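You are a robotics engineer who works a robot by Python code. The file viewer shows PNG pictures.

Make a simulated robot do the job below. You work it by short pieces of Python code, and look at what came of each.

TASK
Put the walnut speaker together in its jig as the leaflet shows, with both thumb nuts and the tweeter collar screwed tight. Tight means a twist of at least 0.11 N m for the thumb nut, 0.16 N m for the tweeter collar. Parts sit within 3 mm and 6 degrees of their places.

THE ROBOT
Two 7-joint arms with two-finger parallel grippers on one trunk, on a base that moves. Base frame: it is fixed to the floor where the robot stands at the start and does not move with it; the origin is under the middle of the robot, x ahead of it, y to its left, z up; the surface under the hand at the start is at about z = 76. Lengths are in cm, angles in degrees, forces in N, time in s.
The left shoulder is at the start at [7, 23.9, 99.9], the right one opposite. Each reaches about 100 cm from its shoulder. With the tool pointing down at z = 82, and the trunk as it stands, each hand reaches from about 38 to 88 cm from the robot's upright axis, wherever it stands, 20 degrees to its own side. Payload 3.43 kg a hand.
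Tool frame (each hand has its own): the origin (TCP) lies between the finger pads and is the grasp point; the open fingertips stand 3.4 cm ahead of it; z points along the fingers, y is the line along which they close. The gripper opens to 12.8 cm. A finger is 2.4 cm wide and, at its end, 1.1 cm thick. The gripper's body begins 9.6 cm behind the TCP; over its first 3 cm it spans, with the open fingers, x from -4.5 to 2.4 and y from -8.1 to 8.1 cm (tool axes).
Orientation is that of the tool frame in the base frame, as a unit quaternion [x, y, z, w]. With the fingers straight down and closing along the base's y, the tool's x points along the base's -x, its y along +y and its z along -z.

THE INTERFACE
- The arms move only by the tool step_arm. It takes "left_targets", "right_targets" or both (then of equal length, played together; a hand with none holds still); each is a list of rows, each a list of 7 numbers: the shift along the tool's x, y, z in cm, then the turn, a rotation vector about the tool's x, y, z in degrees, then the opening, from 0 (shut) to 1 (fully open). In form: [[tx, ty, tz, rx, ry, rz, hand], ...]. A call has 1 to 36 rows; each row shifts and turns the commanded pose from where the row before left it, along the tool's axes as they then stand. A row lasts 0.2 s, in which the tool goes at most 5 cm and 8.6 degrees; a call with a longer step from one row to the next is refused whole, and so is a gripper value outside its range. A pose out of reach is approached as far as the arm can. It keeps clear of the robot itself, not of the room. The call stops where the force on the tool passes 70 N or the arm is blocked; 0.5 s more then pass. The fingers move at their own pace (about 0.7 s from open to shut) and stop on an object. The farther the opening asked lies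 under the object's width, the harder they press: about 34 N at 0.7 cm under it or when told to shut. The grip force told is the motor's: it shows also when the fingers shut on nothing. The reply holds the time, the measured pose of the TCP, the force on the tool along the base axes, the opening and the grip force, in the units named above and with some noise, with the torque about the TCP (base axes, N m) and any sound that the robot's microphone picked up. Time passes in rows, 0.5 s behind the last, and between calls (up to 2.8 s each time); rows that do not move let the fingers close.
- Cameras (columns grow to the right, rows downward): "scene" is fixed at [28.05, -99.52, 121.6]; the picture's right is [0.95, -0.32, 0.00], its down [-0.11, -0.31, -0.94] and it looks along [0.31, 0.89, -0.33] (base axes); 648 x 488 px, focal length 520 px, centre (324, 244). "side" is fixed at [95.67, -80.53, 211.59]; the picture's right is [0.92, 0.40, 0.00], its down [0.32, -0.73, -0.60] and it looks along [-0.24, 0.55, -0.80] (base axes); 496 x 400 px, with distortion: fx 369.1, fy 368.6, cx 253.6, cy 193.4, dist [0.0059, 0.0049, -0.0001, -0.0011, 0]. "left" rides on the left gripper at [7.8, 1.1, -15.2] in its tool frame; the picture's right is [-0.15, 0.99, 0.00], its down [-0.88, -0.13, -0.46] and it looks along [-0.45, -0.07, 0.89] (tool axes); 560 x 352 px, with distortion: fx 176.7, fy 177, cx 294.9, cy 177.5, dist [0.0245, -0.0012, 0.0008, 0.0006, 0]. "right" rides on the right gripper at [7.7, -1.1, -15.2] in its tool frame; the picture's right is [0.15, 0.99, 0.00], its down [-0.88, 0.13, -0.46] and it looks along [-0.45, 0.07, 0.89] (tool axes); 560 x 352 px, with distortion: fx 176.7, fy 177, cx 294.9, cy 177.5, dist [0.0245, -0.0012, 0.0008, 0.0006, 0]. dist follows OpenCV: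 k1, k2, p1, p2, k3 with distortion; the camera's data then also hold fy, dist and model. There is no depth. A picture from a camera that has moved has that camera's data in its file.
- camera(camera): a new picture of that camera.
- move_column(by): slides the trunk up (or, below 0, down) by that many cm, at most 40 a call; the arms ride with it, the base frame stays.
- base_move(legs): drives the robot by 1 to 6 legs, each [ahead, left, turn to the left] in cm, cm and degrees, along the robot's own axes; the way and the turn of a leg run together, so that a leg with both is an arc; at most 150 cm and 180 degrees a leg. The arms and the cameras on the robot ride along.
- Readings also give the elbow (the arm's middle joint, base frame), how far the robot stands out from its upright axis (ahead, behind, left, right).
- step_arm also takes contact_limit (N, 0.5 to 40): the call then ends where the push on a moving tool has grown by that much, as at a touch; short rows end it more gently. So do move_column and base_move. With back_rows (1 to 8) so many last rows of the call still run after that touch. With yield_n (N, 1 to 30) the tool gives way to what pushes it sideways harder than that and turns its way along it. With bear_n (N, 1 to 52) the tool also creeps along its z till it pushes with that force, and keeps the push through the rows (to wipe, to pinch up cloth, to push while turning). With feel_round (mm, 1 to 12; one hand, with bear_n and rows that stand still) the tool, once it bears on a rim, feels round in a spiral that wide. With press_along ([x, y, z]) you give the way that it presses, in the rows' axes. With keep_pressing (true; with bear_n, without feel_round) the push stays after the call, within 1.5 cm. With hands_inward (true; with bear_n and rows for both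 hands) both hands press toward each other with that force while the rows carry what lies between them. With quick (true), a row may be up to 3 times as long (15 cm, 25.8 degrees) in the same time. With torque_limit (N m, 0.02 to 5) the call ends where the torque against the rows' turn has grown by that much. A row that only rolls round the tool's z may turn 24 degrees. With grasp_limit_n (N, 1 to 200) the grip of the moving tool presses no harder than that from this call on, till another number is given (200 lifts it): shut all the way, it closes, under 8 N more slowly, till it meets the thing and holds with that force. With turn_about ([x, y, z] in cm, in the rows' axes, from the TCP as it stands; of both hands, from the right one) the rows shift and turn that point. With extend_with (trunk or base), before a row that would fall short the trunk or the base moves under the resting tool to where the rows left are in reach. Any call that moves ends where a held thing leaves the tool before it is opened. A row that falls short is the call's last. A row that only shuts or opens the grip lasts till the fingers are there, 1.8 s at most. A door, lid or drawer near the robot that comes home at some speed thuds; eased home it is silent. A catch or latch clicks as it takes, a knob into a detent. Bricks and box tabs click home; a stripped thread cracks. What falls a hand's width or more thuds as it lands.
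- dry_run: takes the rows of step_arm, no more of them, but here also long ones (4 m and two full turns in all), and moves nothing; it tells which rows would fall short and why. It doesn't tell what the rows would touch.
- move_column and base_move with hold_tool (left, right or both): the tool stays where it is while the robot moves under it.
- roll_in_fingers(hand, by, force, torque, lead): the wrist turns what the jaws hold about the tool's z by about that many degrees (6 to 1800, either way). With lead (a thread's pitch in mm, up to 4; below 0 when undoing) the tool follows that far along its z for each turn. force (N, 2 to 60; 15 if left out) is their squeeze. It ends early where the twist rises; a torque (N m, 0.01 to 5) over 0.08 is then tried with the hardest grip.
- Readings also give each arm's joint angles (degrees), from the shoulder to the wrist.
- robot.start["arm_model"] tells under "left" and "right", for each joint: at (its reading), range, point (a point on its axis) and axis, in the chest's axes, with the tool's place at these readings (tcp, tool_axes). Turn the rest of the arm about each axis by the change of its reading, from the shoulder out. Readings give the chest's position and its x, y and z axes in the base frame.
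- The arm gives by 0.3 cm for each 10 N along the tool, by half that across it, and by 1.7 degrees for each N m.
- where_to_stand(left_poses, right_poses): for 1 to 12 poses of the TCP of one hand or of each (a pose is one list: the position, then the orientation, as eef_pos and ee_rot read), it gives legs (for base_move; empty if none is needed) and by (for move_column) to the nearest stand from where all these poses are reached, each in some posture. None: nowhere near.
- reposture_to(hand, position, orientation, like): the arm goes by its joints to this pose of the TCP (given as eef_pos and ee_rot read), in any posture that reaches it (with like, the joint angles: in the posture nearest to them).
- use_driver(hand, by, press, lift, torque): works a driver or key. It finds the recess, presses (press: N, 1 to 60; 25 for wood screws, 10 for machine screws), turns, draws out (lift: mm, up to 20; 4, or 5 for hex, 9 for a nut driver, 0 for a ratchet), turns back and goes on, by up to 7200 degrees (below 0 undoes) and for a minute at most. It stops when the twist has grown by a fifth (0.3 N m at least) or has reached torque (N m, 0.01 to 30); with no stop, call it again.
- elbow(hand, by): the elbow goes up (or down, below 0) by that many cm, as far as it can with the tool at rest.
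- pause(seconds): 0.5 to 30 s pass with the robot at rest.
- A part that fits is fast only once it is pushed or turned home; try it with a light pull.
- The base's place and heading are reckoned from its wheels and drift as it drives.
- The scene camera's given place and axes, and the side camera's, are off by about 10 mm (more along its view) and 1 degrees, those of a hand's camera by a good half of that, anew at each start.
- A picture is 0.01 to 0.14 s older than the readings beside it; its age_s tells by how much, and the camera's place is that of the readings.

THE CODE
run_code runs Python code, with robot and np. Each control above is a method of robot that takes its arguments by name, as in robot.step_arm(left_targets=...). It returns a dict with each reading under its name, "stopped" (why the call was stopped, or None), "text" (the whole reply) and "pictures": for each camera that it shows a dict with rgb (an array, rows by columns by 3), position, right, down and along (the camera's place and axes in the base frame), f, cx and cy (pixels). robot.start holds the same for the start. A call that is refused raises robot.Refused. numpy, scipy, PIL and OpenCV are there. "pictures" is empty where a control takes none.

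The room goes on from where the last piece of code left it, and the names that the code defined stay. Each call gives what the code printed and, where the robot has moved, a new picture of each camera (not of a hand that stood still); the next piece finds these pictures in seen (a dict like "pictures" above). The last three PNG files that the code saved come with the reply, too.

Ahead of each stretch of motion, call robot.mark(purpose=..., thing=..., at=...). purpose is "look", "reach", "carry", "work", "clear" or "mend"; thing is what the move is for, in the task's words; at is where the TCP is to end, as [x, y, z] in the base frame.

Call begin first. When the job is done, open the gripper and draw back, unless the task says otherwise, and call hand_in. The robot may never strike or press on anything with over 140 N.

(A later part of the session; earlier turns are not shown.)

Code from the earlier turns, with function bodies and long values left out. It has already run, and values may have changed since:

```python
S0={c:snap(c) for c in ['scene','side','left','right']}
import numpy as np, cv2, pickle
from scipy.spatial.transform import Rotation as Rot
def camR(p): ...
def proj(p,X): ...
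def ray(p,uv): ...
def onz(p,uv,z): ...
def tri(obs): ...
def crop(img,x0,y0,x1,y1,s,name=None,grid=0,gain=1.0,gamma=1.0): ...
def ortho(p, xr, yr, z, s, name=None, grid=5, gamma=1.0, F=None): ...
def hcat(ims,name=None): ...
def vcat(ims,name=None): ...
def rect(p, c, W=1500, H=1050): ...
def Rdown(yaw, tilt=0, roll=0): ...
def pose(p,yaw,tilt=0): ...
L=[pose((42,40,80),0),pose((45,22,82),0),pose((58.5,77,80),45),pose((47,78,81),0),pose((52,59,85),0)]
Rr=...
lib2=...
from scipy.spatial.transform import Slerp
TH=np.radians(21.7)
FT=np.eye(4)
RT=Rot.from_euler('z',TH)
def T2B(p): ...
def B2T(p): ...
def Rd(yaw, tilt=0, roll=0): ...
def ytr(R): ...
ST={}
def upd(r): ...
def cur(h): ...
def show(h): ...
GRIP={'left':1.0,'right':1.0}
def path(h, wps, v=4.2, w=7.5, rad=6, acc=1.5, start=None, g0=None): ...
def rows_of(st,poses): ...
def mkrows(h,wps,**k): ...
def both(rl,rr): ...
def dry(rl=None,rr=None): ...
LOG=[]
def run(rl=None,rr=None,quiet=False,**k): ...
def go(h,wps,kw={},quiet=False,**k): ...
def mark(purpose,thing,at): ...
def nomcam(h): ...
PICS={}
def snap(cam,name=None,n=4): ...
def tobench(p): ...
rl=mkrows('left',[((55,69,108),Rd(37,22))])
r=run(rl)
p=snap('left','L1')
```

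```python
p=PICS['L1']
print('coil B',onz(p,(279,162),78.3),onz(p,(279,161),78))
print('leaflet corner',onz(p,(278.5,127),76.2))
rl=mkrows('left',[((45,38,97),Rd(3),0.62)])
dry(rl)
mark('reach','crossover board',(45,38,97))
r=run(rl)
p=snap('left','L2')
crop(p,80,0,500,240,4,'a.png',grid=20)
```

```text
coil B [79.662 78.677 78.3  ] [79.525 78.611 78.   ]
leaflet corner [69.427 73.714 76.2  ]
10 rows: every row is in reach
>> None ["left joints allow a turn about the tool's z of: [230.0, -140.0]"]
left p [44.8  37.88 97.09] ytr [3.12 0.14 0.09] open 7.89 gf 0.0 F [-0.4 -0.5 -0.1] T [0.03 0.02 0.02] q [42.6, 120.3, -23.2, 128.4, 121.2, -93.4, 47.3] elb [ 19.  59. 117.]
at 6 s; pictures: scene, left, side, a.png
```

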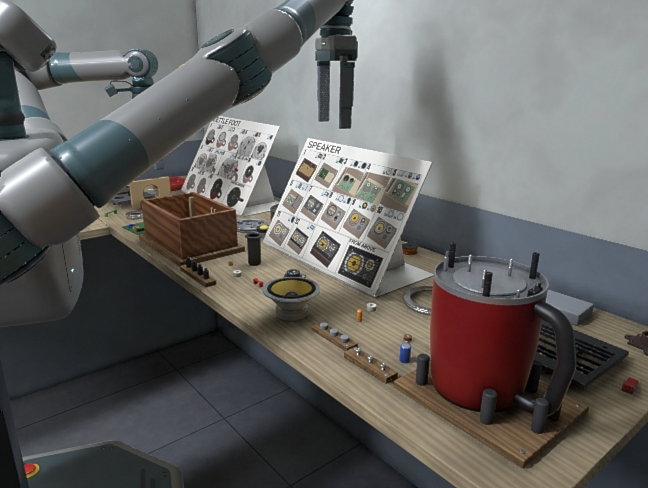

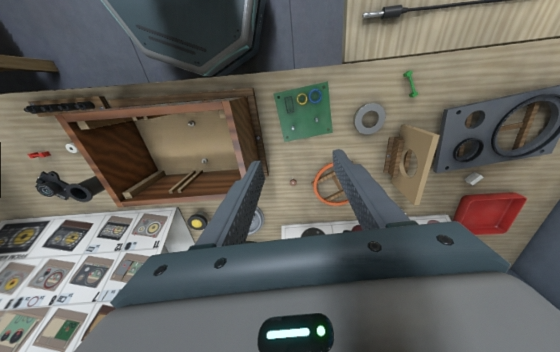

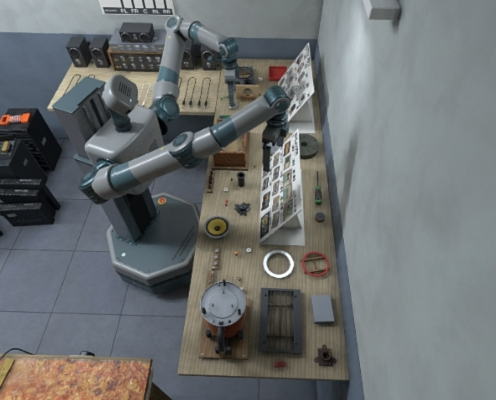

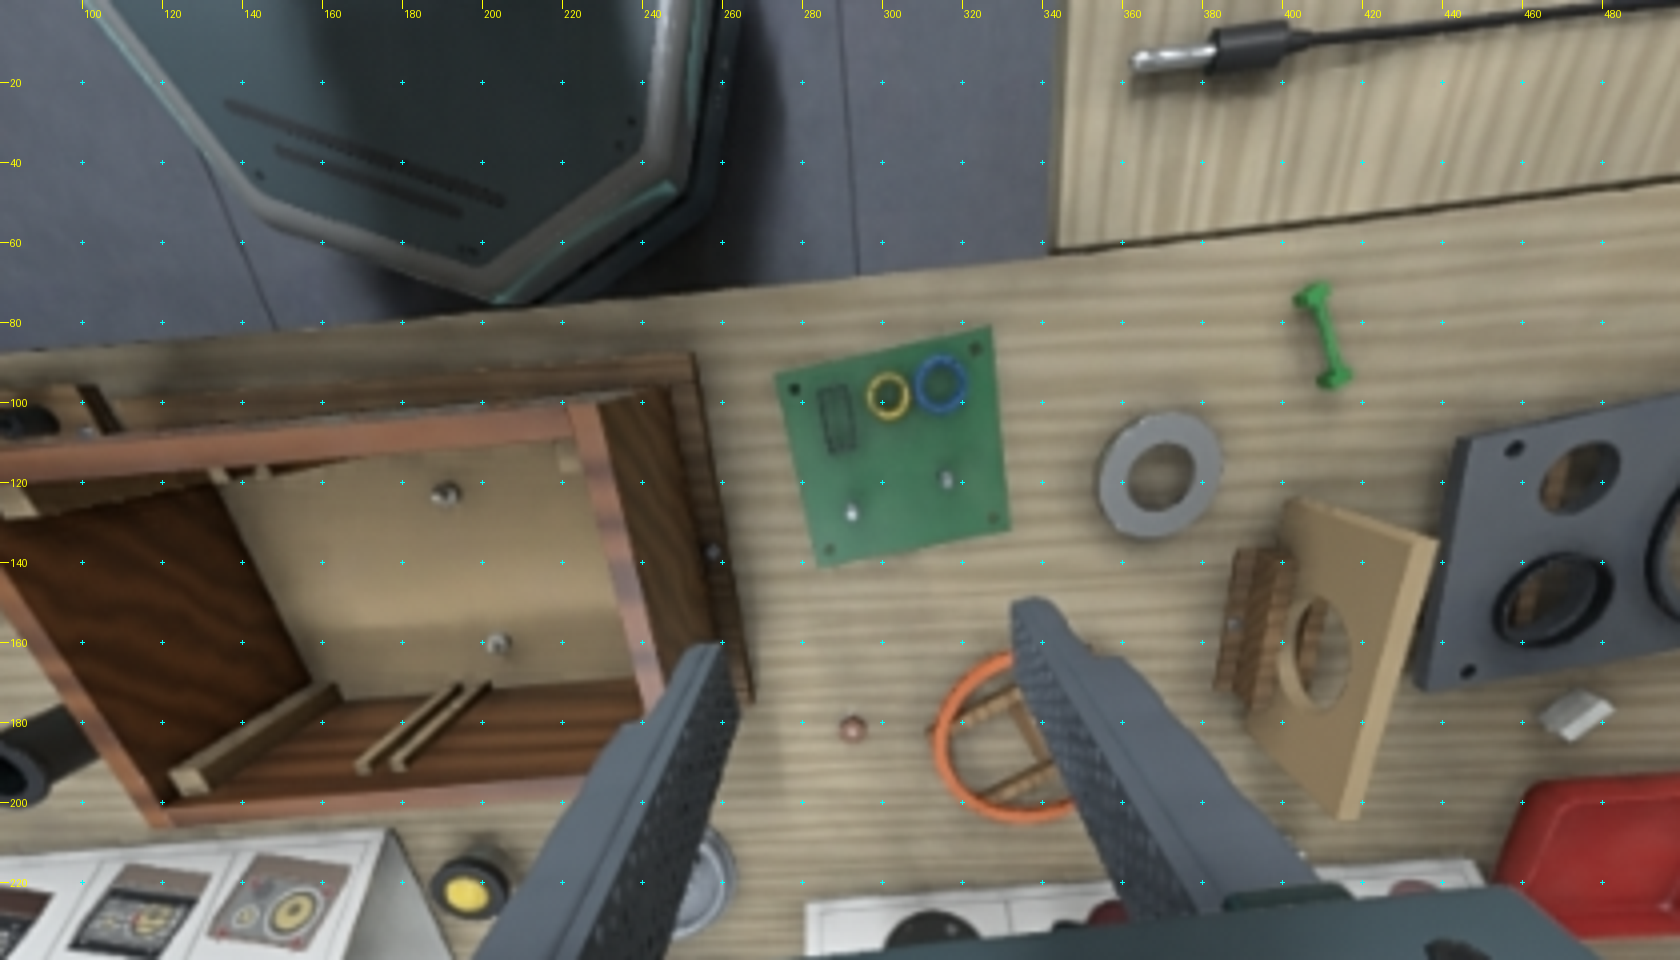

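```python
lib3 = r'''
CAL={'left':np.zeros(6),'right':np.zeros(6)}
ADJ={}   # per picture small pose fix (bench frame: shift, rotvec about the camera)
WOF={}   # per stand: odometry -> bench (dx,dy,dyaw deg)
STAND=0
def wof(s):
    a=WOF.get(s,np.zeros(3)); return Rot.from_euler('z',a[2],degrees=True),np.array([a[0],a[1],0])
def cp(name,cal=None,adj=None,w=None):
    p=PICS[name] if isinstance(name,str) else name
    q=dict(p); M=camR(p); pos=np.array(p['position'],float)
    c=(cal or CAL).get(p['cam'])
    if c is not None:
        pos=pos+M.T@c[:3]; M=Rot.from_rotvec(c[3:],degrees=True).as_matrix().T@M
    if p['cam'] in('left','right'):
        a=(w if w is not None else WOF).get(p.get('stand',0))
        if a is not None:
            Rw=Rot.from_euler('z',a[2],degrees=True).as_matrix(); pos=Rw@pos+np.array([a[0],a[1],0]); M=M@Rw.T
    a=(adj if adj is not None else ADJ).get(p.get('name'))
    if a is not None:
        pos=pos+a[:3]; M=M@Rot.from_rotvec(a[3:],degrees=True).as_matrix().T
    q['position']=pos; q['right'],q['down'],q['along']=M
    return q
def basis(n):
    n=np.array(n,float); n/=np.linalg.norm(n); a=np.array([0,1.,0]) if abs(n[1])<.9 else np.array([1.,0,0])
    e1=a-n*(a@n); e1/=np.linalg.norm(e1); return e1,np.cross(n,e1)
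def patch(p,X,n,half,res,blur=0):
    e1,e2=basis(n); k=int(round(half/res)); g=np.arange(-k,k+1)*res
    G=X+g[None,:,None]*e1+g[:,None,None]*e2
    uv=np.nan_to_num(proj(p,G),nan=-99).astype(np.float32)
    H,W=p['rgb'].shape[:2]
    ok=(uv[...,0]>1)&(uv[...,0]<W-2)&(uv[...,1]>1)&(uv[...,1]<H-2)
    a=cv2.remap(p['rgb'].astype(np.float32),uv[...,0],uv[...,1],cv2.INTER_CUBIC)
    if 'mask' in p: ok&=cv2.remap(p['mask'],uv[...,0],uv[...,1],cv2.INTER_NEAREST)==0
    if blur: a=cv2.GaussianBlur(a,(0,0),blur/res)
    return a,ok
def pxsize(p,X,n):
    e1,e2=basis(n); J=np.stack([proj(p,X+.1*e)-proj(p,X) for e in(e1,e2)],1)/.1
    if not np.isfinite(J).all(): return 9,9
    s=np.linalg.svd(J)[1]; return 1/s[0],1/s[1]
def match(pa,pb,X,n,half,search):
    sa=pxsize(pa,X,n); sb=pxsize(pb,X,n); big=max(sa[1],sb[1])
    if big>0.8: return None
    res=max(min(sa[0],sb[0])/2,half/25)
    A,oa=patch(pa,X,n,half,res,0.5*np.sqrt(max(big**2-sa[0]*sa[1],0))+.02); k=int(np.ceil(search/res))
    B,ob=patch(pb,X,n,(A.shape[0]//2+k)*res,res,0.5*np.sqrt(max(big**2-sb[0]*sb[1],0))+.02)
    if not oa.all() or not ob[k:-k,k:-k].all(): return None
    C=cv2.matchTemplate(B,A,cv2.TM_CCOEFF_NORMED); j,i=np.unravel_index(C.argmax(),C.shape)
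    if min(i,j)<1 or max(i,j)>C.shape[0]-2: return None
    g=np.array([C[j,i+1]-C[j,i-1],C[j+1,i]-C[j-1,i]])/2
    Hh=-np.array([[C[j,i+1]+C[j,i-1]-2*C[j,i],(C[j+1,i+1]+C[j-1,i-1]-C[j+1,i-1]-C[j-1,i+1])/4],[0,C[j+1,i]+C[j-1,i]-2*C[j,i]]]); Hh[1,0]=Hh[0,1]
    ev=np.linalg.eigvalsh(Hh)
    if ev[0]<=0: return None
    d=np.linalg.solve(Hh,g)
    if abs(d).max()>1.2: return None
    o=(np.array([i,j])+d-k)*res; e1,e2=basis(n)
    return dict(X=X+o[0]*e1+o[1]*e2,ncc=float(C[j,i]),iso=ev[0]/ev[1],std=float(A.std((0,1)).mean()),off=o)
def toolpose(p):
    # tool pose from the picture's nominal camera place
    Rm=camR(p).T@nomcam(p['cam']); return p['position']-Rm@NOMT[p['cam']],Rm
NOMT={'left':np.array([7.8,1.14,-15.2]),'right':np.array([7.8,-1.14,-15.2])}
def toolcam(h,cal=None):
    M=nomcam(h); p=dict(PICS['LE0' if h=='left' else 'RI0']); p['position']=NOMT[h]; p['right'],p['down'],p['along']=M; p['name']=None; p['stand']=-1
    return cp(p,cal=cal)
def fmask(p,m=4):
    tc=toolcam(p['cam']); M=np.zeros(p['rgb'].shape[:2],np.uint8); o=p['opening']/2
    for s in(1,-1):
        pts=np.array([[x,s*(o+t),z] for x in(-1.3,1.3) for t,z in((-.1,3.5),(1.3,3.5),(2.0,0),(-.1,-9),(3.2,-9))])
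        cv2.fillConvexPoly(M,cv2.convexHull(np.nan_to_num(proj(tc,pts)).astype(np.int32)),1)
    poly=np.array([(50,352),(105,295),(135,250),(200,240),(470,208),(495,225),(515,272),(560,310),(560,352)]) if p['cam']=='left' else np.array([(0,352),(0,290),(35,265),(65,225),(110,210),(440,240),(475,270),(505,310),(545,352)])
    cv2.fillPoly(M,[poly.astype(np.int32)],1)
    p['mask']=cv2.dilate(M,np.ones((2*m+1,2*m+1),np.uint8))
'''
open('lib3.py','w').write(lib3); exec(lib3)
for n in['LE0','L1','L2','RI0']:
    p=PICS[n]; fmask(p); t,Rm=toolpose(p); print(n,t-p['tcp'],(Rot.from_matrix(Rm)*p['Rq'].inv()).as_rotvec(degrees=True))
ims=[]
for n in['LE0','L2']:
    ims.append(hcat([crop(PICS[n],205,145,285,205,8,grid=10),crop(PICS[n],315,135,395,195,8,grid=10)]))
vcat(ims,'a.png')
vcat([ortho(cp(n),(30,92),(0,102),76,10,grid=10) for n in['LE0','L1','L2']],'b.png')
hcat([crop(PICS['SC1'],295,0,375,135,6,gamma=.7),crop(PICS['SC1'],85,5,175,120,7,gamma=.7)],'c.png')
```

```text
LE0 [-0.028  0.038  0.07 ] [ 0.054 -0.146 -0.015]
L1 [-0.05  -0.101  0.065] [-0.051 -0.186 -0.237]
L2 [-0.054 -0.123 -0.03 ] [-0.011 -0.097  0.02 ]
RI0 [ 0.01  -0.026  0.014] [-0.046 -0.017 -0.008]
at 6 s; pictures: a.png, b.png, c.png
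```

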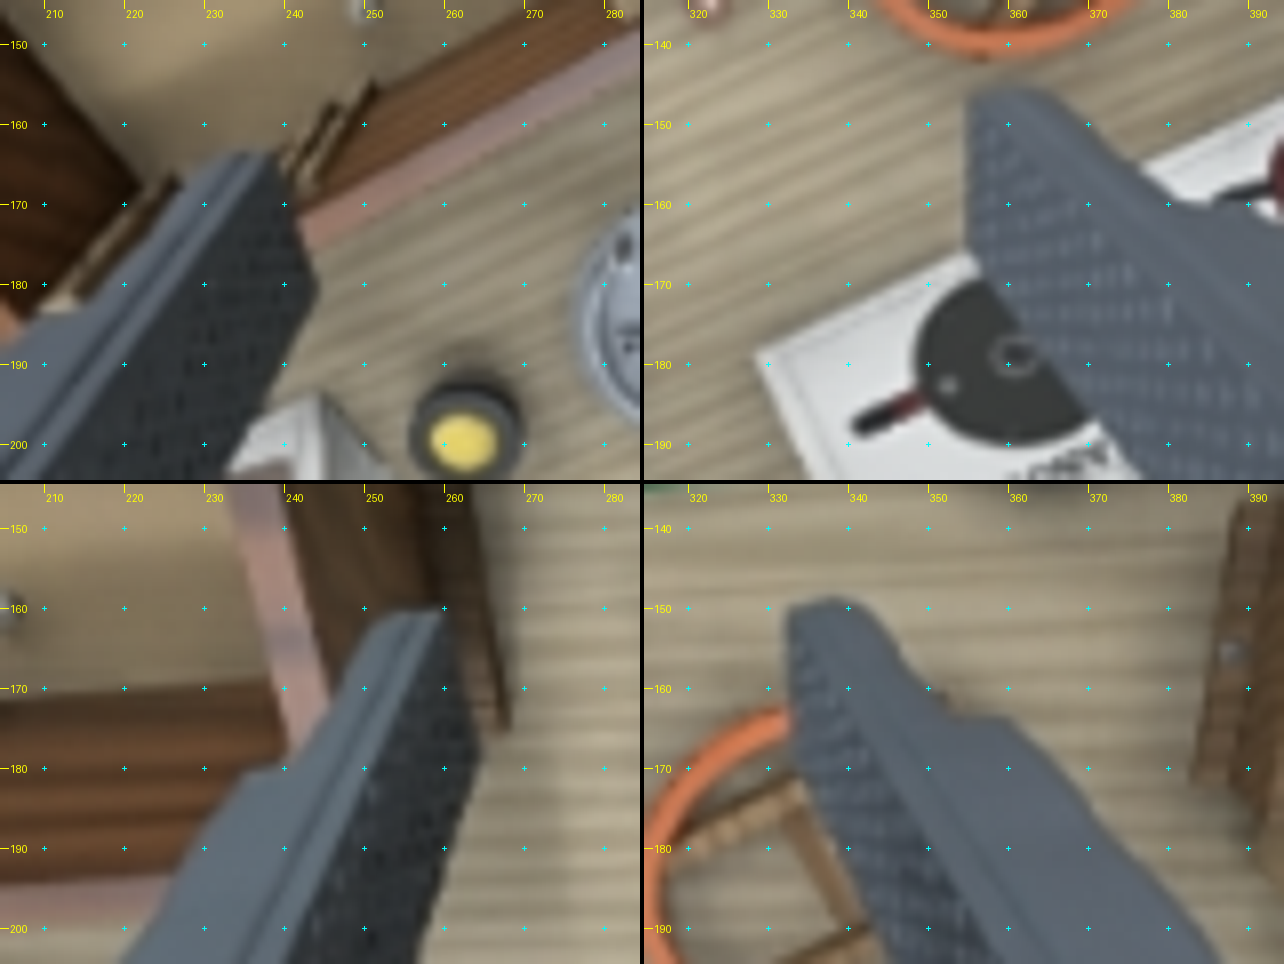

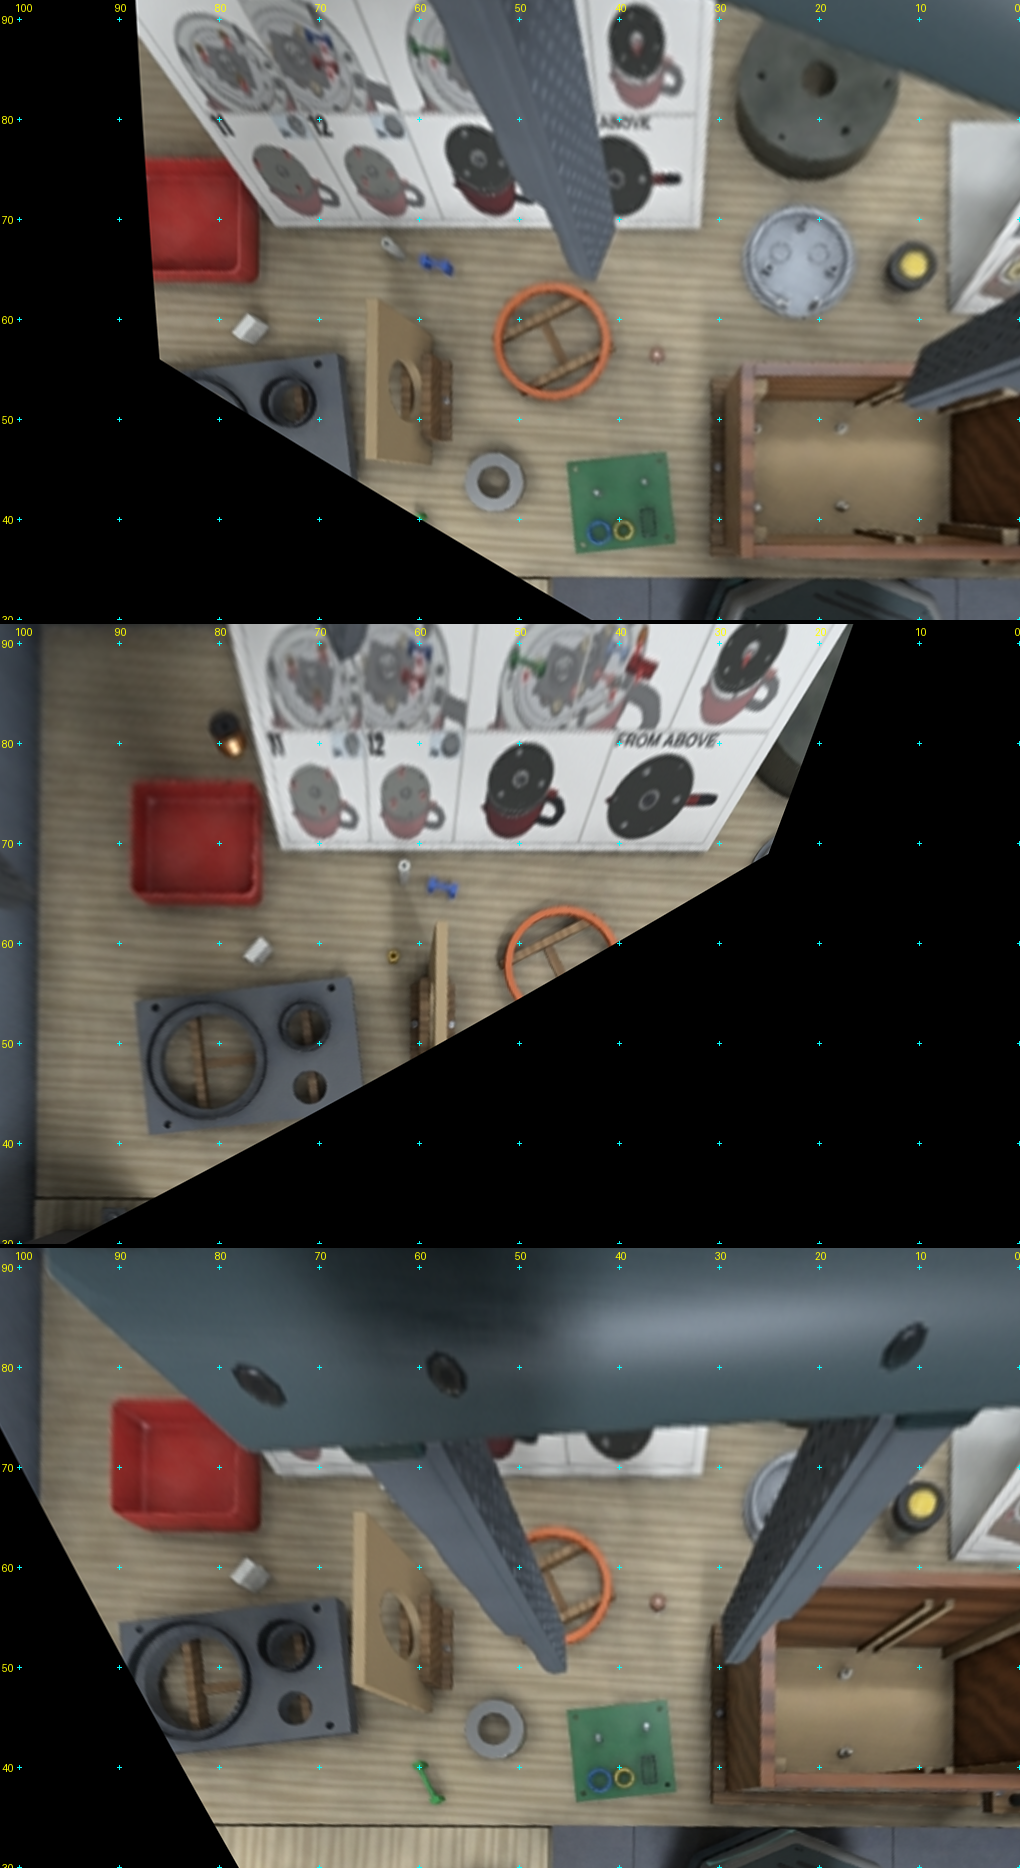

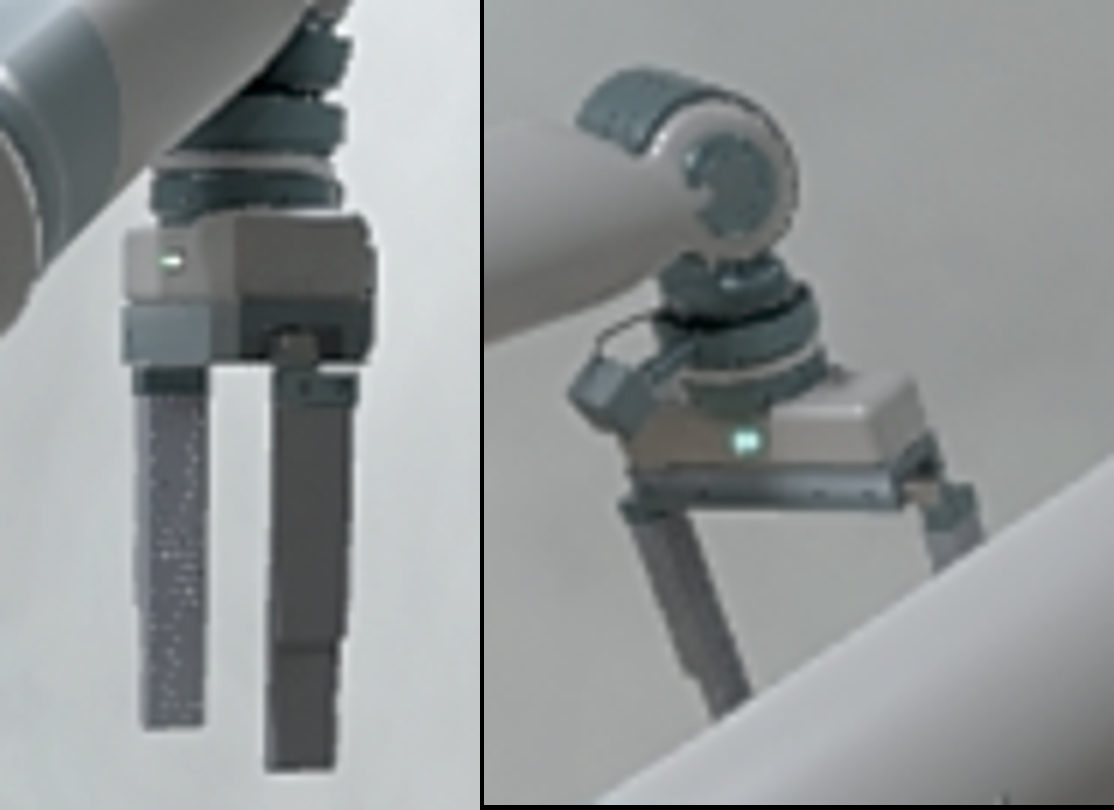

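```python
lib4 = r'''
from scipy.sparse import lil_matrix
LM={}   # name -> dict(X,n,half,obs={pic:uv},man={pic:uv})
FING={'left':[],'right':[]}  # (side, xsign, opening, uv)
def addlm(name,X,n=(0,0,1),half=1.2,until=None): LM[name]=dict(X=np.array(X,float),n=np.array(n,float),half=half,obs={},man={},skip=set())
def rematch(pics,names=None,search=0.8,thr=0.88,iso=0.12):
    C={n:cp(n) for n in pics}
    for k,l in LM.items():
        if names is not None and k not in names: continue
        if l['half'] is None: continue
        cand=[]
        for n in pics:
            if n in l['skip']: continue
            if (C[n]['position']-l['X'])@l['n']<=0: continue
            s=pxsize(C[n],l['X'],l['n'])[1]
            if s<0.8 and patch(C[n],l['X'],l['n'],l['half'],l['half']/6)[1].all(): cand.append((s,n))
        cand.sort(); best={}
        for s,ref in cand[:3]:
            o={ref:(proj(C[ref],l['X']),1.)}
            for s2,n in cand:
                if n==ref: continue
                m=match(C[ref],C[n],l['X'],l['n'],l['half'],search)
                if m and m['ncc']>thr and m['iso']>iso and m['std']>5: o[n]=(proj(C[n],m['X']),m['ncc'])
            if len(o)>len(best): best=o
        l['obs']={n:v[0] for n,v in best.items()} if len(best)>1 else {}
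def ba(pics,free=('left','right'),sp=0.03,sr=0.04,spx=0.3,stands=(),verbose=True,fixed=()):
    ks=[k for k,l in LM.items() if len([n for n in {**l['obs'],**l['man']} if n in pics])>=2]
    fp=[n for n in pics if n not in fixed]
    x0=np.r_[np.concatenate([CAL[h] for h in free]) if free else [],np.concatenate([ADJ.get(n,np.zeros(6)) for n in fp]),np.concatenate([WOF.get(s,np.zeros(3)) for s in stands]) if stands else [],FW[0],np.concatenate([LM[k]['X'] for k in ks])]
    o1=6*len(free); o2=o1+6*len(fp); o3=o2+3*len(stands); o4=o3+1
    ob={n:[(i,{**LM[k]['obs'],**LM[k]['man']}[n],LM[k].get('sig',1)) for i,k in enumerate(ks) if n in {**LM[k]['obs'],**LM[k]['man']}] for n in pics}
    ob={n:(np.array([a[0] for a in v],int),np.array([a[1] for a in v],float).reshape(-1,2),np.array([a[2] for a in v],float)) for n,v in ob.items()}
    def unp(x):
        cal=dict(CAL); adj=dict(ADJ); w=dict(WOF)
        for i,h in enumerate(free): cal[h]=x[6*i:6*i+6]
        for i,n in enumerate(fp): adj[n]=x[o1+6*i:o1+6*i+6]
        for i,s in enumerate(stands): w[s]=x[o2+3*i:o2+3*i+3]
        return cal,adj,w,x[o3],x[o4:].reshape(-1,3)
    def res(x,parts=False):
        cal,adj,w,fw,X=unp(x); R={}
        for n in pics:
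            i,uv,sg=ob[n]
            R[n]=(np.nan_to_num(proj(cp(n,cal,adj,w),X[i])-uv,nan=50)/spx/sg[:,None]).ravel()
        for h in free:
            tc=toolcam(h,cal)
            R['f'+h]=(np.array([proj(tc,[xs*fw,s*o/2,3.4])-uv for s,xs,o,uv in FING[h]])/0.4).ravel() if FING[h] else np.zeros(0)
            R['p'+h]=cal[h]/np.array([.4,.4,.6,.6,.6,.6])
        for n in fp:
            R['a'+n]=adj[n]/(np.array([sp]*3+[sr]*3) if PICS[n]['cam'] in('left','right') else np.array([1.5]*3+[1.5]*3))
        R['fw']=np.array([(fw-1.15)/.1])
        return R if parts else np.concatenate(list(R.values()))
    R=res(x0,True); S=lil_matrix((sum(len(v) for v in R.values()),len(x0)),dtype=int); a=0
    for k,v in R.items():
        if k in ob:
            S[a:a+len(v),:o1]=1; S[a:a+len(v),o2:o3]=1
            if k in fp: j=o1+6*fp.index(k); S[a:a+len(v),j:j+6]=1
            for t,i in enumerate(ob[k][0]): S[a+2*t:a+2*t+2,o4+3*i:o4+3*i+3]=1
        elif k[0]=='a' and k[1:] in fp: j=o1+6*fp.index(k[1:]); S[a:a+len(v),j:j+6]=1
        else: S[a:a+len(v),:o1]=1; S[a:a+len(v),o3]=1
        a+=len(v)
    from scipy.optimize._numdiff import approx_derivative,group_columns
    from scipy.sparse.linalg import spsolve
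    from scipy.sparse import diags
    S=S.tocsr(); grp=group_columns(S); x=x0.copy(); npx=sum(len(R[n]) for n in pics)
    for it in range(15):
        r=res(x); J=approx_derivative(res,x,method='2-point',abs_step=1e-5,f0=r,sparsity=(S,grp))
        wv=np.ones(len(r)); e=np.repeat(np.linalg.norm(r[:npx].reshape(-1,2),axis=1),2); c=2.0*(4 if it<2 else 1); wv[:npx]=1/(1+(e/c)**2)
        A=(J.T@diags(wv)@J+diags(np.full(len(x),1e-3))).tocsc(); dx=-spsolve(A,J.T@(wv*r)); x+=dx
        if it>3 and abs(dx).max()<2e-3: break
    cal,adj,w,fw,X=unp(x); CAL.update(cal); ADJ.update(adj); WOF.update(w); FW[0]=fw
    for k,v in zip(ks,X): LM[k]['X']=v.copy()
    R=res(x,True)
    if verbose:
        cov=np.linalg.inv(A.toarray()); sd=np.sqrt(np.diag(cov))
        for i,h in enumerate(free): print(h,'cal',CAL[h],'sd',sd[6*i:6*i+6],'finger rms',np.sqrt(np.mean((R['f'+h]*.4)**2)) if FING[h] else None)
        for i,s in enumerate(stands): print('stand',s,WOF[s],sd[o2+3*i:o2+3*i+3])
        for n in pics:
            if n in fp and len(R[n]): print(' ',n,len(R[n])//2,'med px %.2f'%np.median(np.linalg.norm(R[n].reshape(-1,2),axis=1)*spx),ADJ.get(n))
        print('fw',fw)
FW=[1.15]
'''
open('lib4.py','w').write(lib4); exec(lib4)
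FING['left']=[(-1,1,12.81,(238.2,163.3)),(-1,-1,12.81,(244.3,180.7)),(1,1,12.81,(354.8,146.2)),(1,-1,12.81,(354.8,166)),(-1,1,7.89,(260.0,160.0)),(-1,-1,7.89,(264.6,178.0)),(1,1,7.89,(332.3,149.7)),(1,-1,7.89,(333.2,169))]
tc=toolcam('left')
for s,xs,o,uv in FING['left']: print(proj(tc,[xs*1.2,s*o/2,3.4])-uv)
nl=np.array([-.866,0,.5])
for i,v in enumerate(np.arange(34,74,3.5)):
    for j,t in enumerate(np.arange(2.5,20,3.5)):
        addlm('kl%d_%d'%(i,j),(69.4+.5*t,v,76.1+.866*t),nl,2.0)
for i,v in enumerate(np.arange(-34,7,3.0)):
    for j,t in enumerate(np.arange(2.5,28,3.0)):
        addlm('sl%d_%d'%(i,j),(60.5+.5*t,v,76.1+.866*t),nl,1.8)
p=cp('L2')
for k,uv,z,hf in[('bd1',(278,96.5),76.3,1.3),('bd2',(323,86.5),76.3,1.3),('bd3',(328,129),76.3,1.1),('bd4',(286.5,136.5),76.3,1.1),('bdy',(301.3,98),76.8,1.4),('bdb',(314.5,95.3),76.8,1.5),('collar',(369.5,118),77.2,3.5),
   ('cu1',(292.5,181.5),76.8,1.3),('jigs',(257.7,137),77.3,.8),('bf1',(458,111.5),78,1.5),('bf2',(446.3,167),78,1.5),('bfp',(474.5,119),78,2.2),('green',(410,83),77,3),('tw',(195.5,223),79,2),('org',(335,183),77.8,6.5),('res',(473.5,178),77.5,2.2),('pinn',(191,122.5),78.5,1.0),('pinf',(204,160),78.5,1.0),('klc',(281,225),76.1,1.5),('tc',(342,62),76,2)]:
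    addlm(k,onz(p,uv,z),(0,0,1),hf)
addlm('blue',(65.3,58,76.8),half=2.2); addlm('disc',(65.8,22,77),half=5.5); addlm('tn1',(43.6,-7.5,77),half=1.6);addlm('redl',(44.3,-15,76.8),half=2)
pics=['LE0','L1','L2']
for it,se in enumerate([1.5,0.7,0.5]):
    rematch(pics,search=se); ba(pics,free=('left',),verbose=it!=1)
for k,l in LM.items():
    if k[:2] not in('kl','sl') or k=='klc': print(k,l['X'],list(l['obs']))
```

```text
[-0.814 -0.4  ]
[-1.037  0.719]
[-2.916  0.723]
[-2.93  1.09]
[-1.35  -0.042]
[-1.139  0.749]
[-3.262  0.437]
[-2.96   0.938]
left cal [-0.286 -0.04   0.38  -0.207  0.15   0.336] sd [0.07  0.052 0.057 0.142 0.186 0.079] finger rms 0.22627422518795826
  LE0 32 med px 0.04 [-0.004  0.002  0.006 -0.003  0.004 -0.014]
  L1 21 med px 0.03 [-0.005  0.001 -0.002  0.003  0.009 -0.002]
  L2 12 med px 0.08 [ 0.009 -0.003 -0.003  0.003 -0.01   0.012]
fw 1.1379878667135241
left cal [-0.287 -0.039  0.38  -0.205  0.152  0.334] sd [0.071 0.052 0.057 0.142 0.19  0.079] finger rms 0.22574093034449508
  LE0 32 med px 0.04 [-0.004  0.001  0.005 -0.003  0.004 -0.013]
  L1 20 med px 0.03 [-0.005  0.001 -0.002  0.002  0.009 -0.002]
  L2 13 med px 0.07 [ 0.009 -0.002 -0.003  0.004 -0.009  0.011]
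fw 1.1379391902351443
bd1 [38.522 34.996 75.203] ['L2', 'LE0']
bd2 [37.689 43.424 76.076] ['L2', 'LE0']
bd3 [45.443 44.376 75.388] ['L2', 'LE0']
bd4 [46.085 35.75  75.544] ['L2', 'LE0']
bdy [38.9   39.523 76.205] ['L2', 'LE0']
bdb [38.646 41.909 76.8  ] []
collar [43.917 52.075 76.371] ['L2', 'LE0']
cu1 [56.573 36.025 75.894] ['L2', 'LE0']
jigs [45.271 30.122 76.945] ['L2', 'LE0']
bf1 [43.776 67.271 78.   ] []
bf2 [55.225 68.723 77.41 ] ['L1', 'LE0', 'L2']
bfp [45.41  70.603 78.   ] []
green [38.333 58.451 77.   ] []
tw [63.911 11.988 79.   ] []
org [56.66  45.658 77.8  ] []
res [58.657 75.105 77.321] ['LE0', 'L2']
pinn [41.084 18.977 78.5  ] []
pinf [49.028 18.194 77.08 ] ['L2', 'LE0']
klc [68.773 32.749 76.631] ['L1', 'LE0']
tc [34.008 46.859 76.   ] []
blue [65.3 58.  76.8] []
disc [65.8 22.  77. ] []
tn1 [43.725 -7.855 76.298] ['L2', 'LE0']
redl [ 44.442 -15.238  76.168] ['L2', 'LE0']
at 6 s; pictures: none, as the robot has not moved
```

```python
hcat([crop(PICS['L2'],268,75,338,147,11,grid=10),crop(PICS['LE0'],274,28,342,106,11,grid=10)],'a.png')
vcat([crop(PICS['LE0'],160,70,305,190,8,grid=10,gamma=.8)],'b.png')
crop(PICS['L2'],60,85,275,212,7,'c.png',grid=10,gamma=.8)
```

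```text
at 6 s; pictures: a.png, b.png, c.png
```

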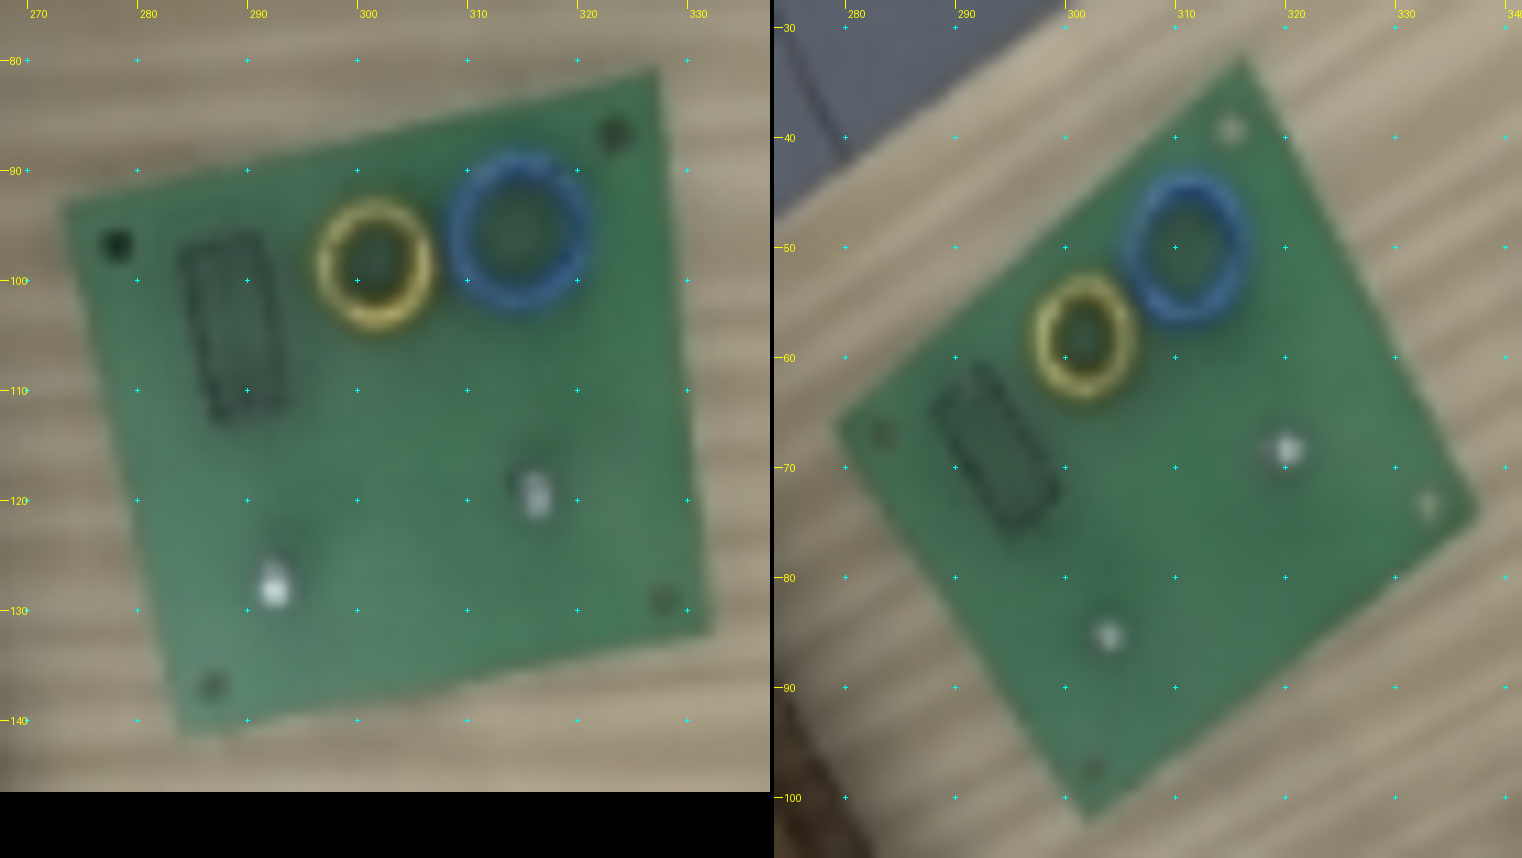

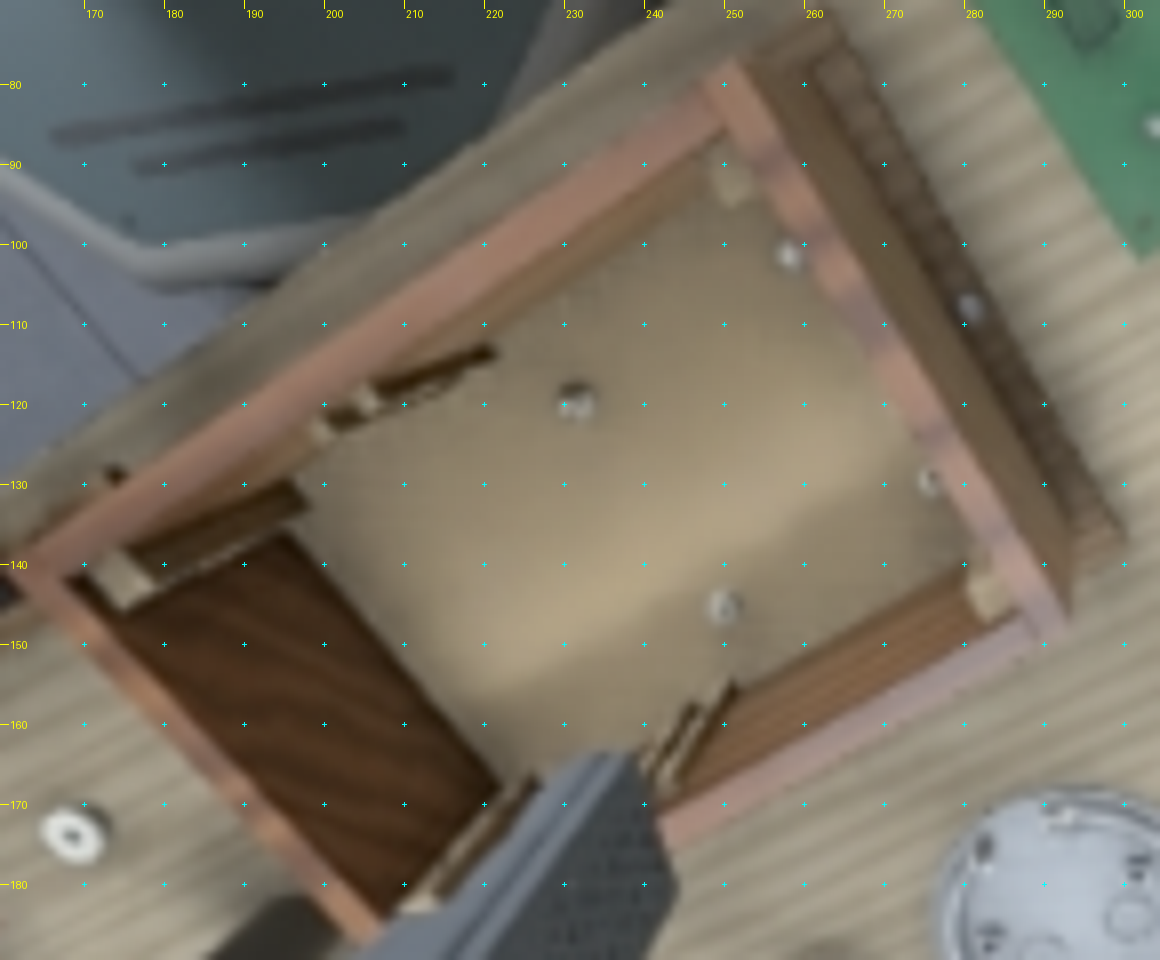

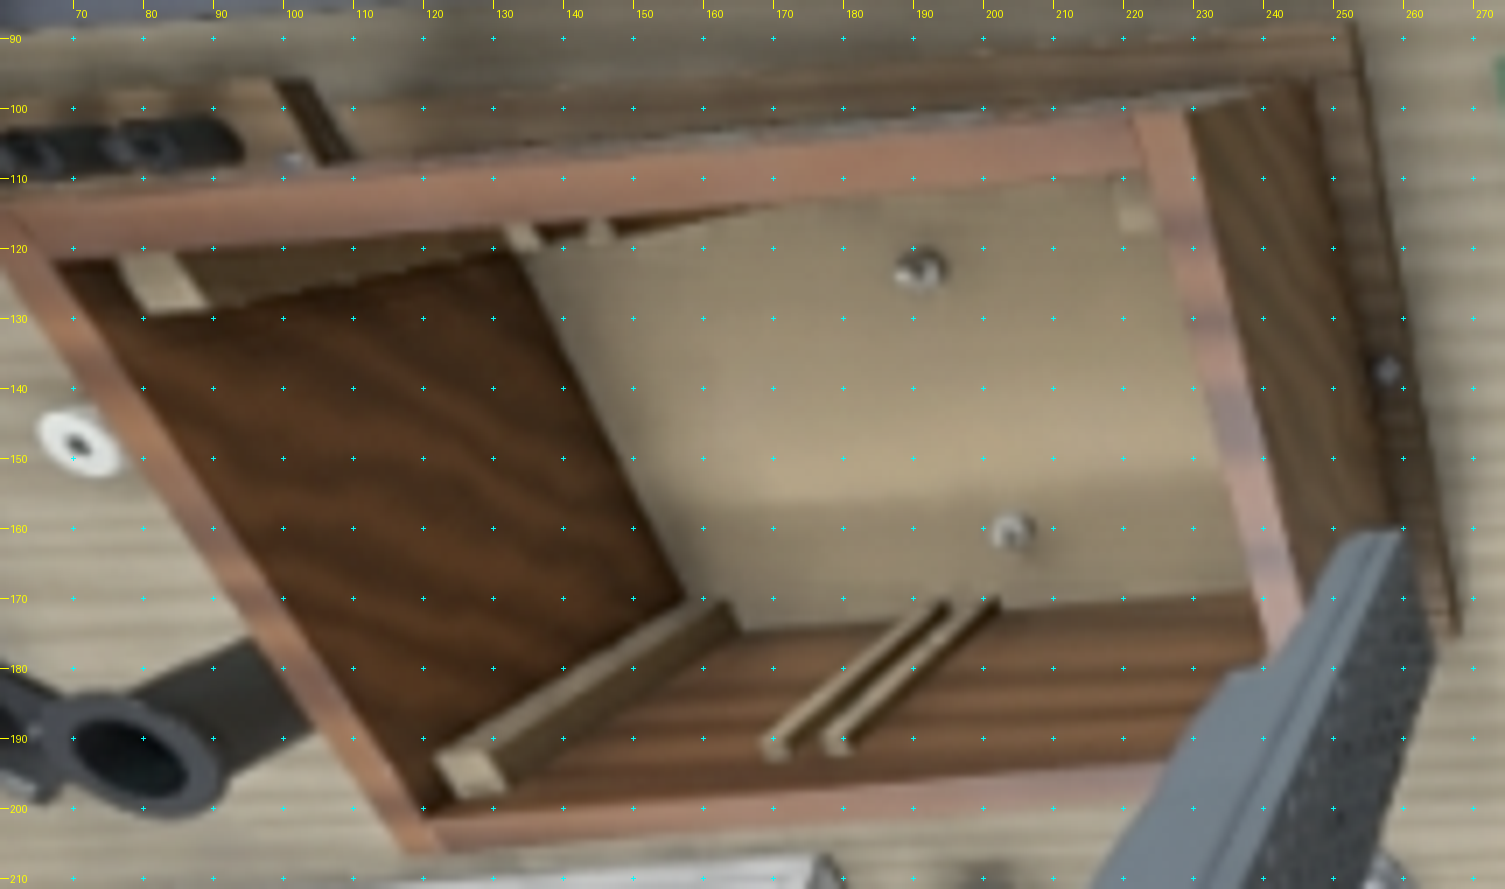

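```python
s1,e1=tri([(cp('L2'),(316.3,119.8)),(cp('LE0'),(320.2,68.4))]); s2,e2=tri([(cp('L2'),(292.4,128.1)),(cp('LE0'),(304,85.3))])
print(s1,e1,s2,e2)
d=s1-s2; yaw=np.degrees(np.arctan2(-d[0],d[1])); print(np.linalg.norm(d[:2]),yaw)
m=(s1+s2)/2
mark('reach','crossover board',(m[0],m[1],85.5))
go('left',[((m[0],m[1],85.5),Rd(yaw),0.52)],v=3.5)
p=snap('left','L3'); fmask(p)
crop(p,200,40,400,200,7,'a.png',grid=10)
```

```text
[42.972 41.805 77.884] [array([0.1, 0. ]), array([-0.1,  0. ])] [43.994 37.251 78.112] [array([0.1, 0. ]), array([-0.1,  0. ])]
4.6672286625392205 12.645800200644482
>> None ["left joints allow a turn about the tool's z of: [230.0, -140.0]"]
left p [43.28 39.5  85.47] ytr [12.49 -0.07 -0.22] open 6.64 gf 0.0 F [ 0.7 -0.2 -0.5] T [ 0.03 -0.01  0.  ] q [48.2, 121.4, -48.0, 136.9, 107.4, -78.3, 55.6] elb [ 17.  60. 115.]
at 8 s; pictures: scene, left, side, a.png
```

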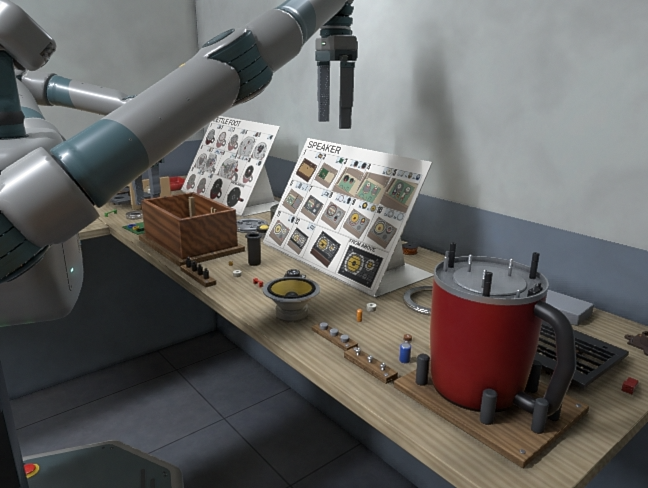

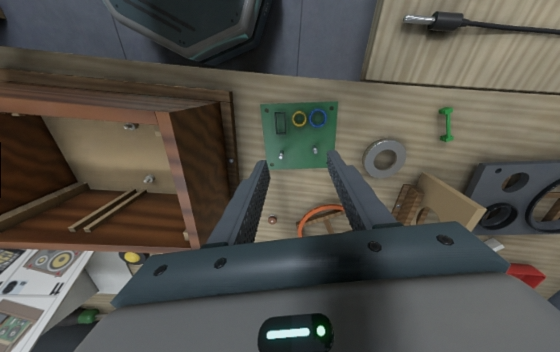

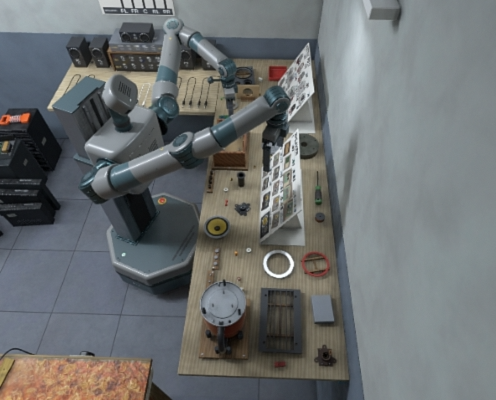

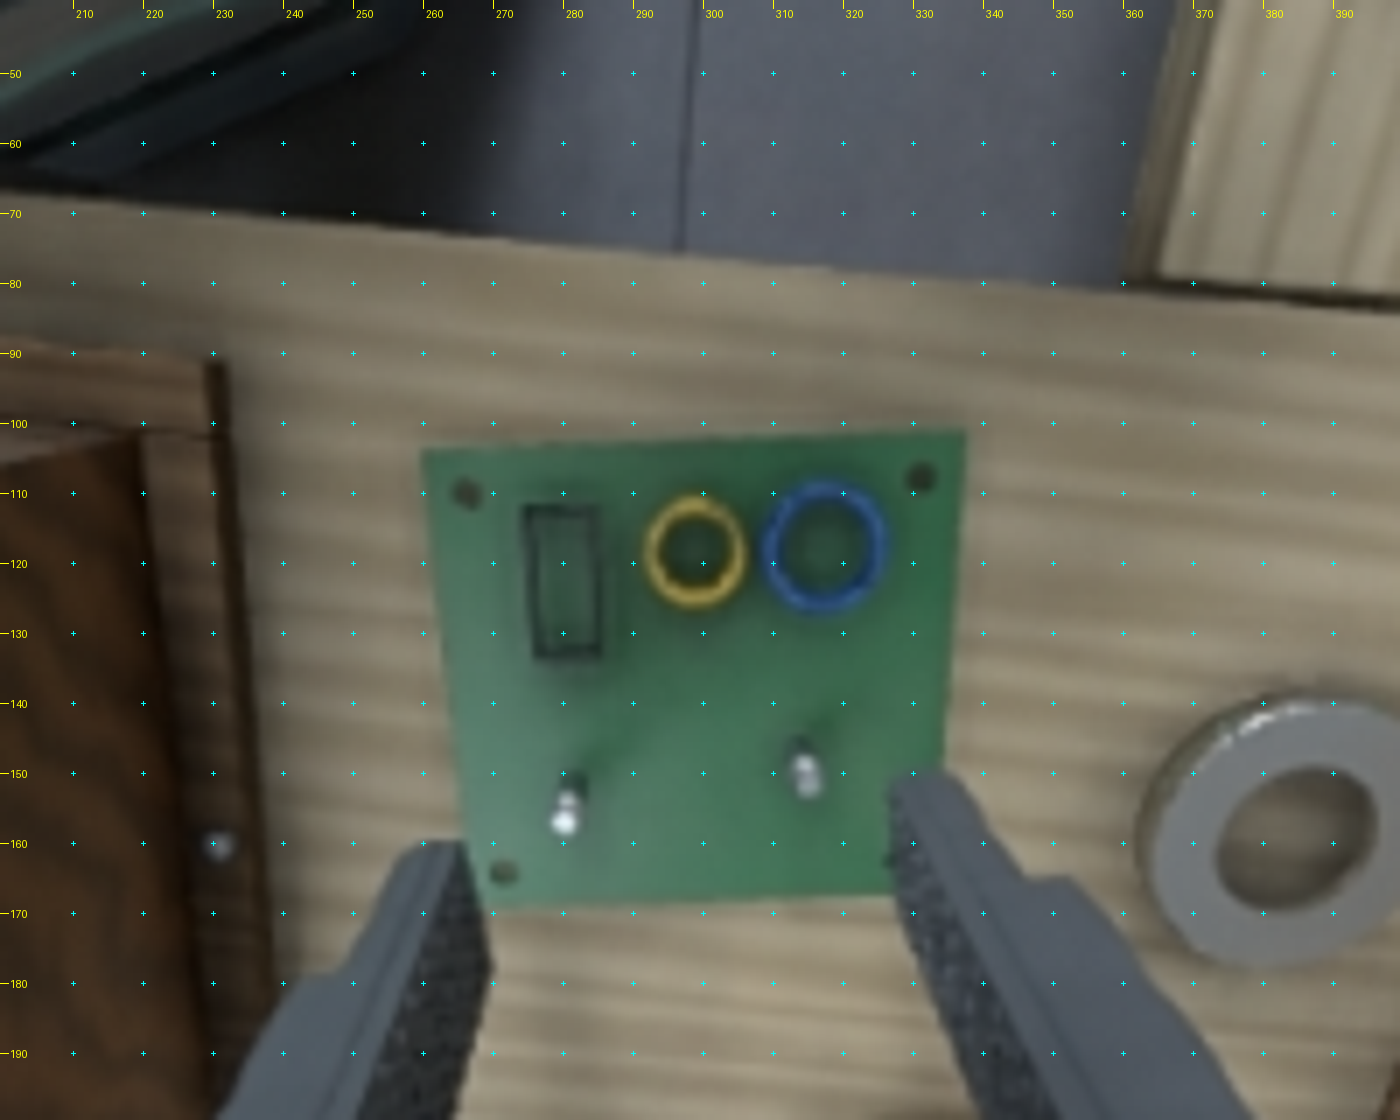

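```python
FING['left']+=[(-1,1,6.64,(265.7,159.7)),(-1,-1,6.64,(270.1,177.5)),(1,1,6.64,(326.6,150.6))]
def man(name,d,sig=1.0):
    X,e=tri([(cp(n),uv) for n,uv in d.items()]); LM[name]=dict(X=X,n=np.array([0,0,1.]),half=None,obs={},man={n:np.array(uv,float) for n,uv in d.items()},skip=set(),sig=sig); return X,e
man('studL',{'L2':(316.3,120.0),'LE0':(320.2,68.4),'L3':(315.1,151.8)})
man('studR',{'L2':(292.4,128.2),'LE0':(304,85.3),'L3':(280.1,156.9)})
pics=['LE0','L1','L2','L3']
for it,se in enumerate([0.7,0.5]):
    rematch(pics,search=se,thr=.85); ba(pics,free=('left',),verbose=it==1)
def lms(f=lambda k:k[:2] not in('kl','sl') or k=='klc'):
    for k,l in LM.items():
        if f(k) and (l['obs'] or l['man']): print(k,l['X'],list(l['obs'])+list(l['man']))
lms()
crop(PICS['L3'],0,85,240,260,6,'a.png',grid=10,gamma=.8)
```

```text
left cal [-0.309 -0.054  0.397 -0.229  0.192  0.339] sd [0.058 0.04  0.053 0.108 0.156 0.072] finger rms 0.2406245932637449
  LE0 37 med px 0.04 [-0.001  0.001  0.005 -0.     0.001 -0.005]
  L1 22 med px 0.03 [-0.005  0.001  0.001  0.     0.005  0.001]
  L2 23 med px 0.08 [ 0.014  0.003 -0.008  0.004 -0.011  0.021]
  L3 14 med px 0.07 [-0.008 -0.004  0.003 -0.002  0.004 -0.021]
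fw 1.1322765190324733
bd1 [38.514 35.011 75.207] ['L3', 'L2', 'LE0']
bd2 [37.715 43.526 75.769] ['L3', 'L2', 'LE0']
bd3 [45.466 44.404 75.34 ] ['L2', 'LE0']
bd4 [46.097 35.73  75.497] ['L2', 'LE0']
bdy [38.901 39.517 76.139] ['L3', 'L2', 'LE0']
bdb [38.743 42.024 75.976] ['L3', 'L2']
collar [43.932 52.06  76.324] ['L2', 'LE0']
cu1 [56.614 36.064 75.85 ] ['L2', 'LE0']
jigs [45.324 30.154 76.818] ['L2', 'L3', 'LE0']
bf1 [44.069 68.144 77.32 ] ['L3', 'L2']
bf2 [55.221 68.748 77.405] ['L1', 'LE0', 'L2']
bfp [45.786 71.978 77.034] ['L3', 'L2']
green [38.496 59.451 75.812] ['L3', 'L2']
res [58.762 75.256 77.202] ['LE0', 'L1', 'L2']
pinn [41.265 18.232 77.161] ['L2', 'LE0']
pinf [49.083 18.215 77.022] ['L2', 'LE0']
klc [68.803 32.759 76.556] ['L1', 'LE0']
tc [33.945 47.157 75.084] ['L3', 'L2']
blue [65.775 57.933 75.862] ['L1', 'LE0']
tn1 [43.764 -7.897 76.207] ['L2', 'LE0']
redl [ 44.529 -15.299  76.068] ['L2', 'LE0']
studL [42.986 41.792 78.11 ] ['L2', 'LE0', 'L3']
studR [44.018 37.252 78.071] ['L2', 'LE0', 'L3']
at 8 s; pictures: a.png
```

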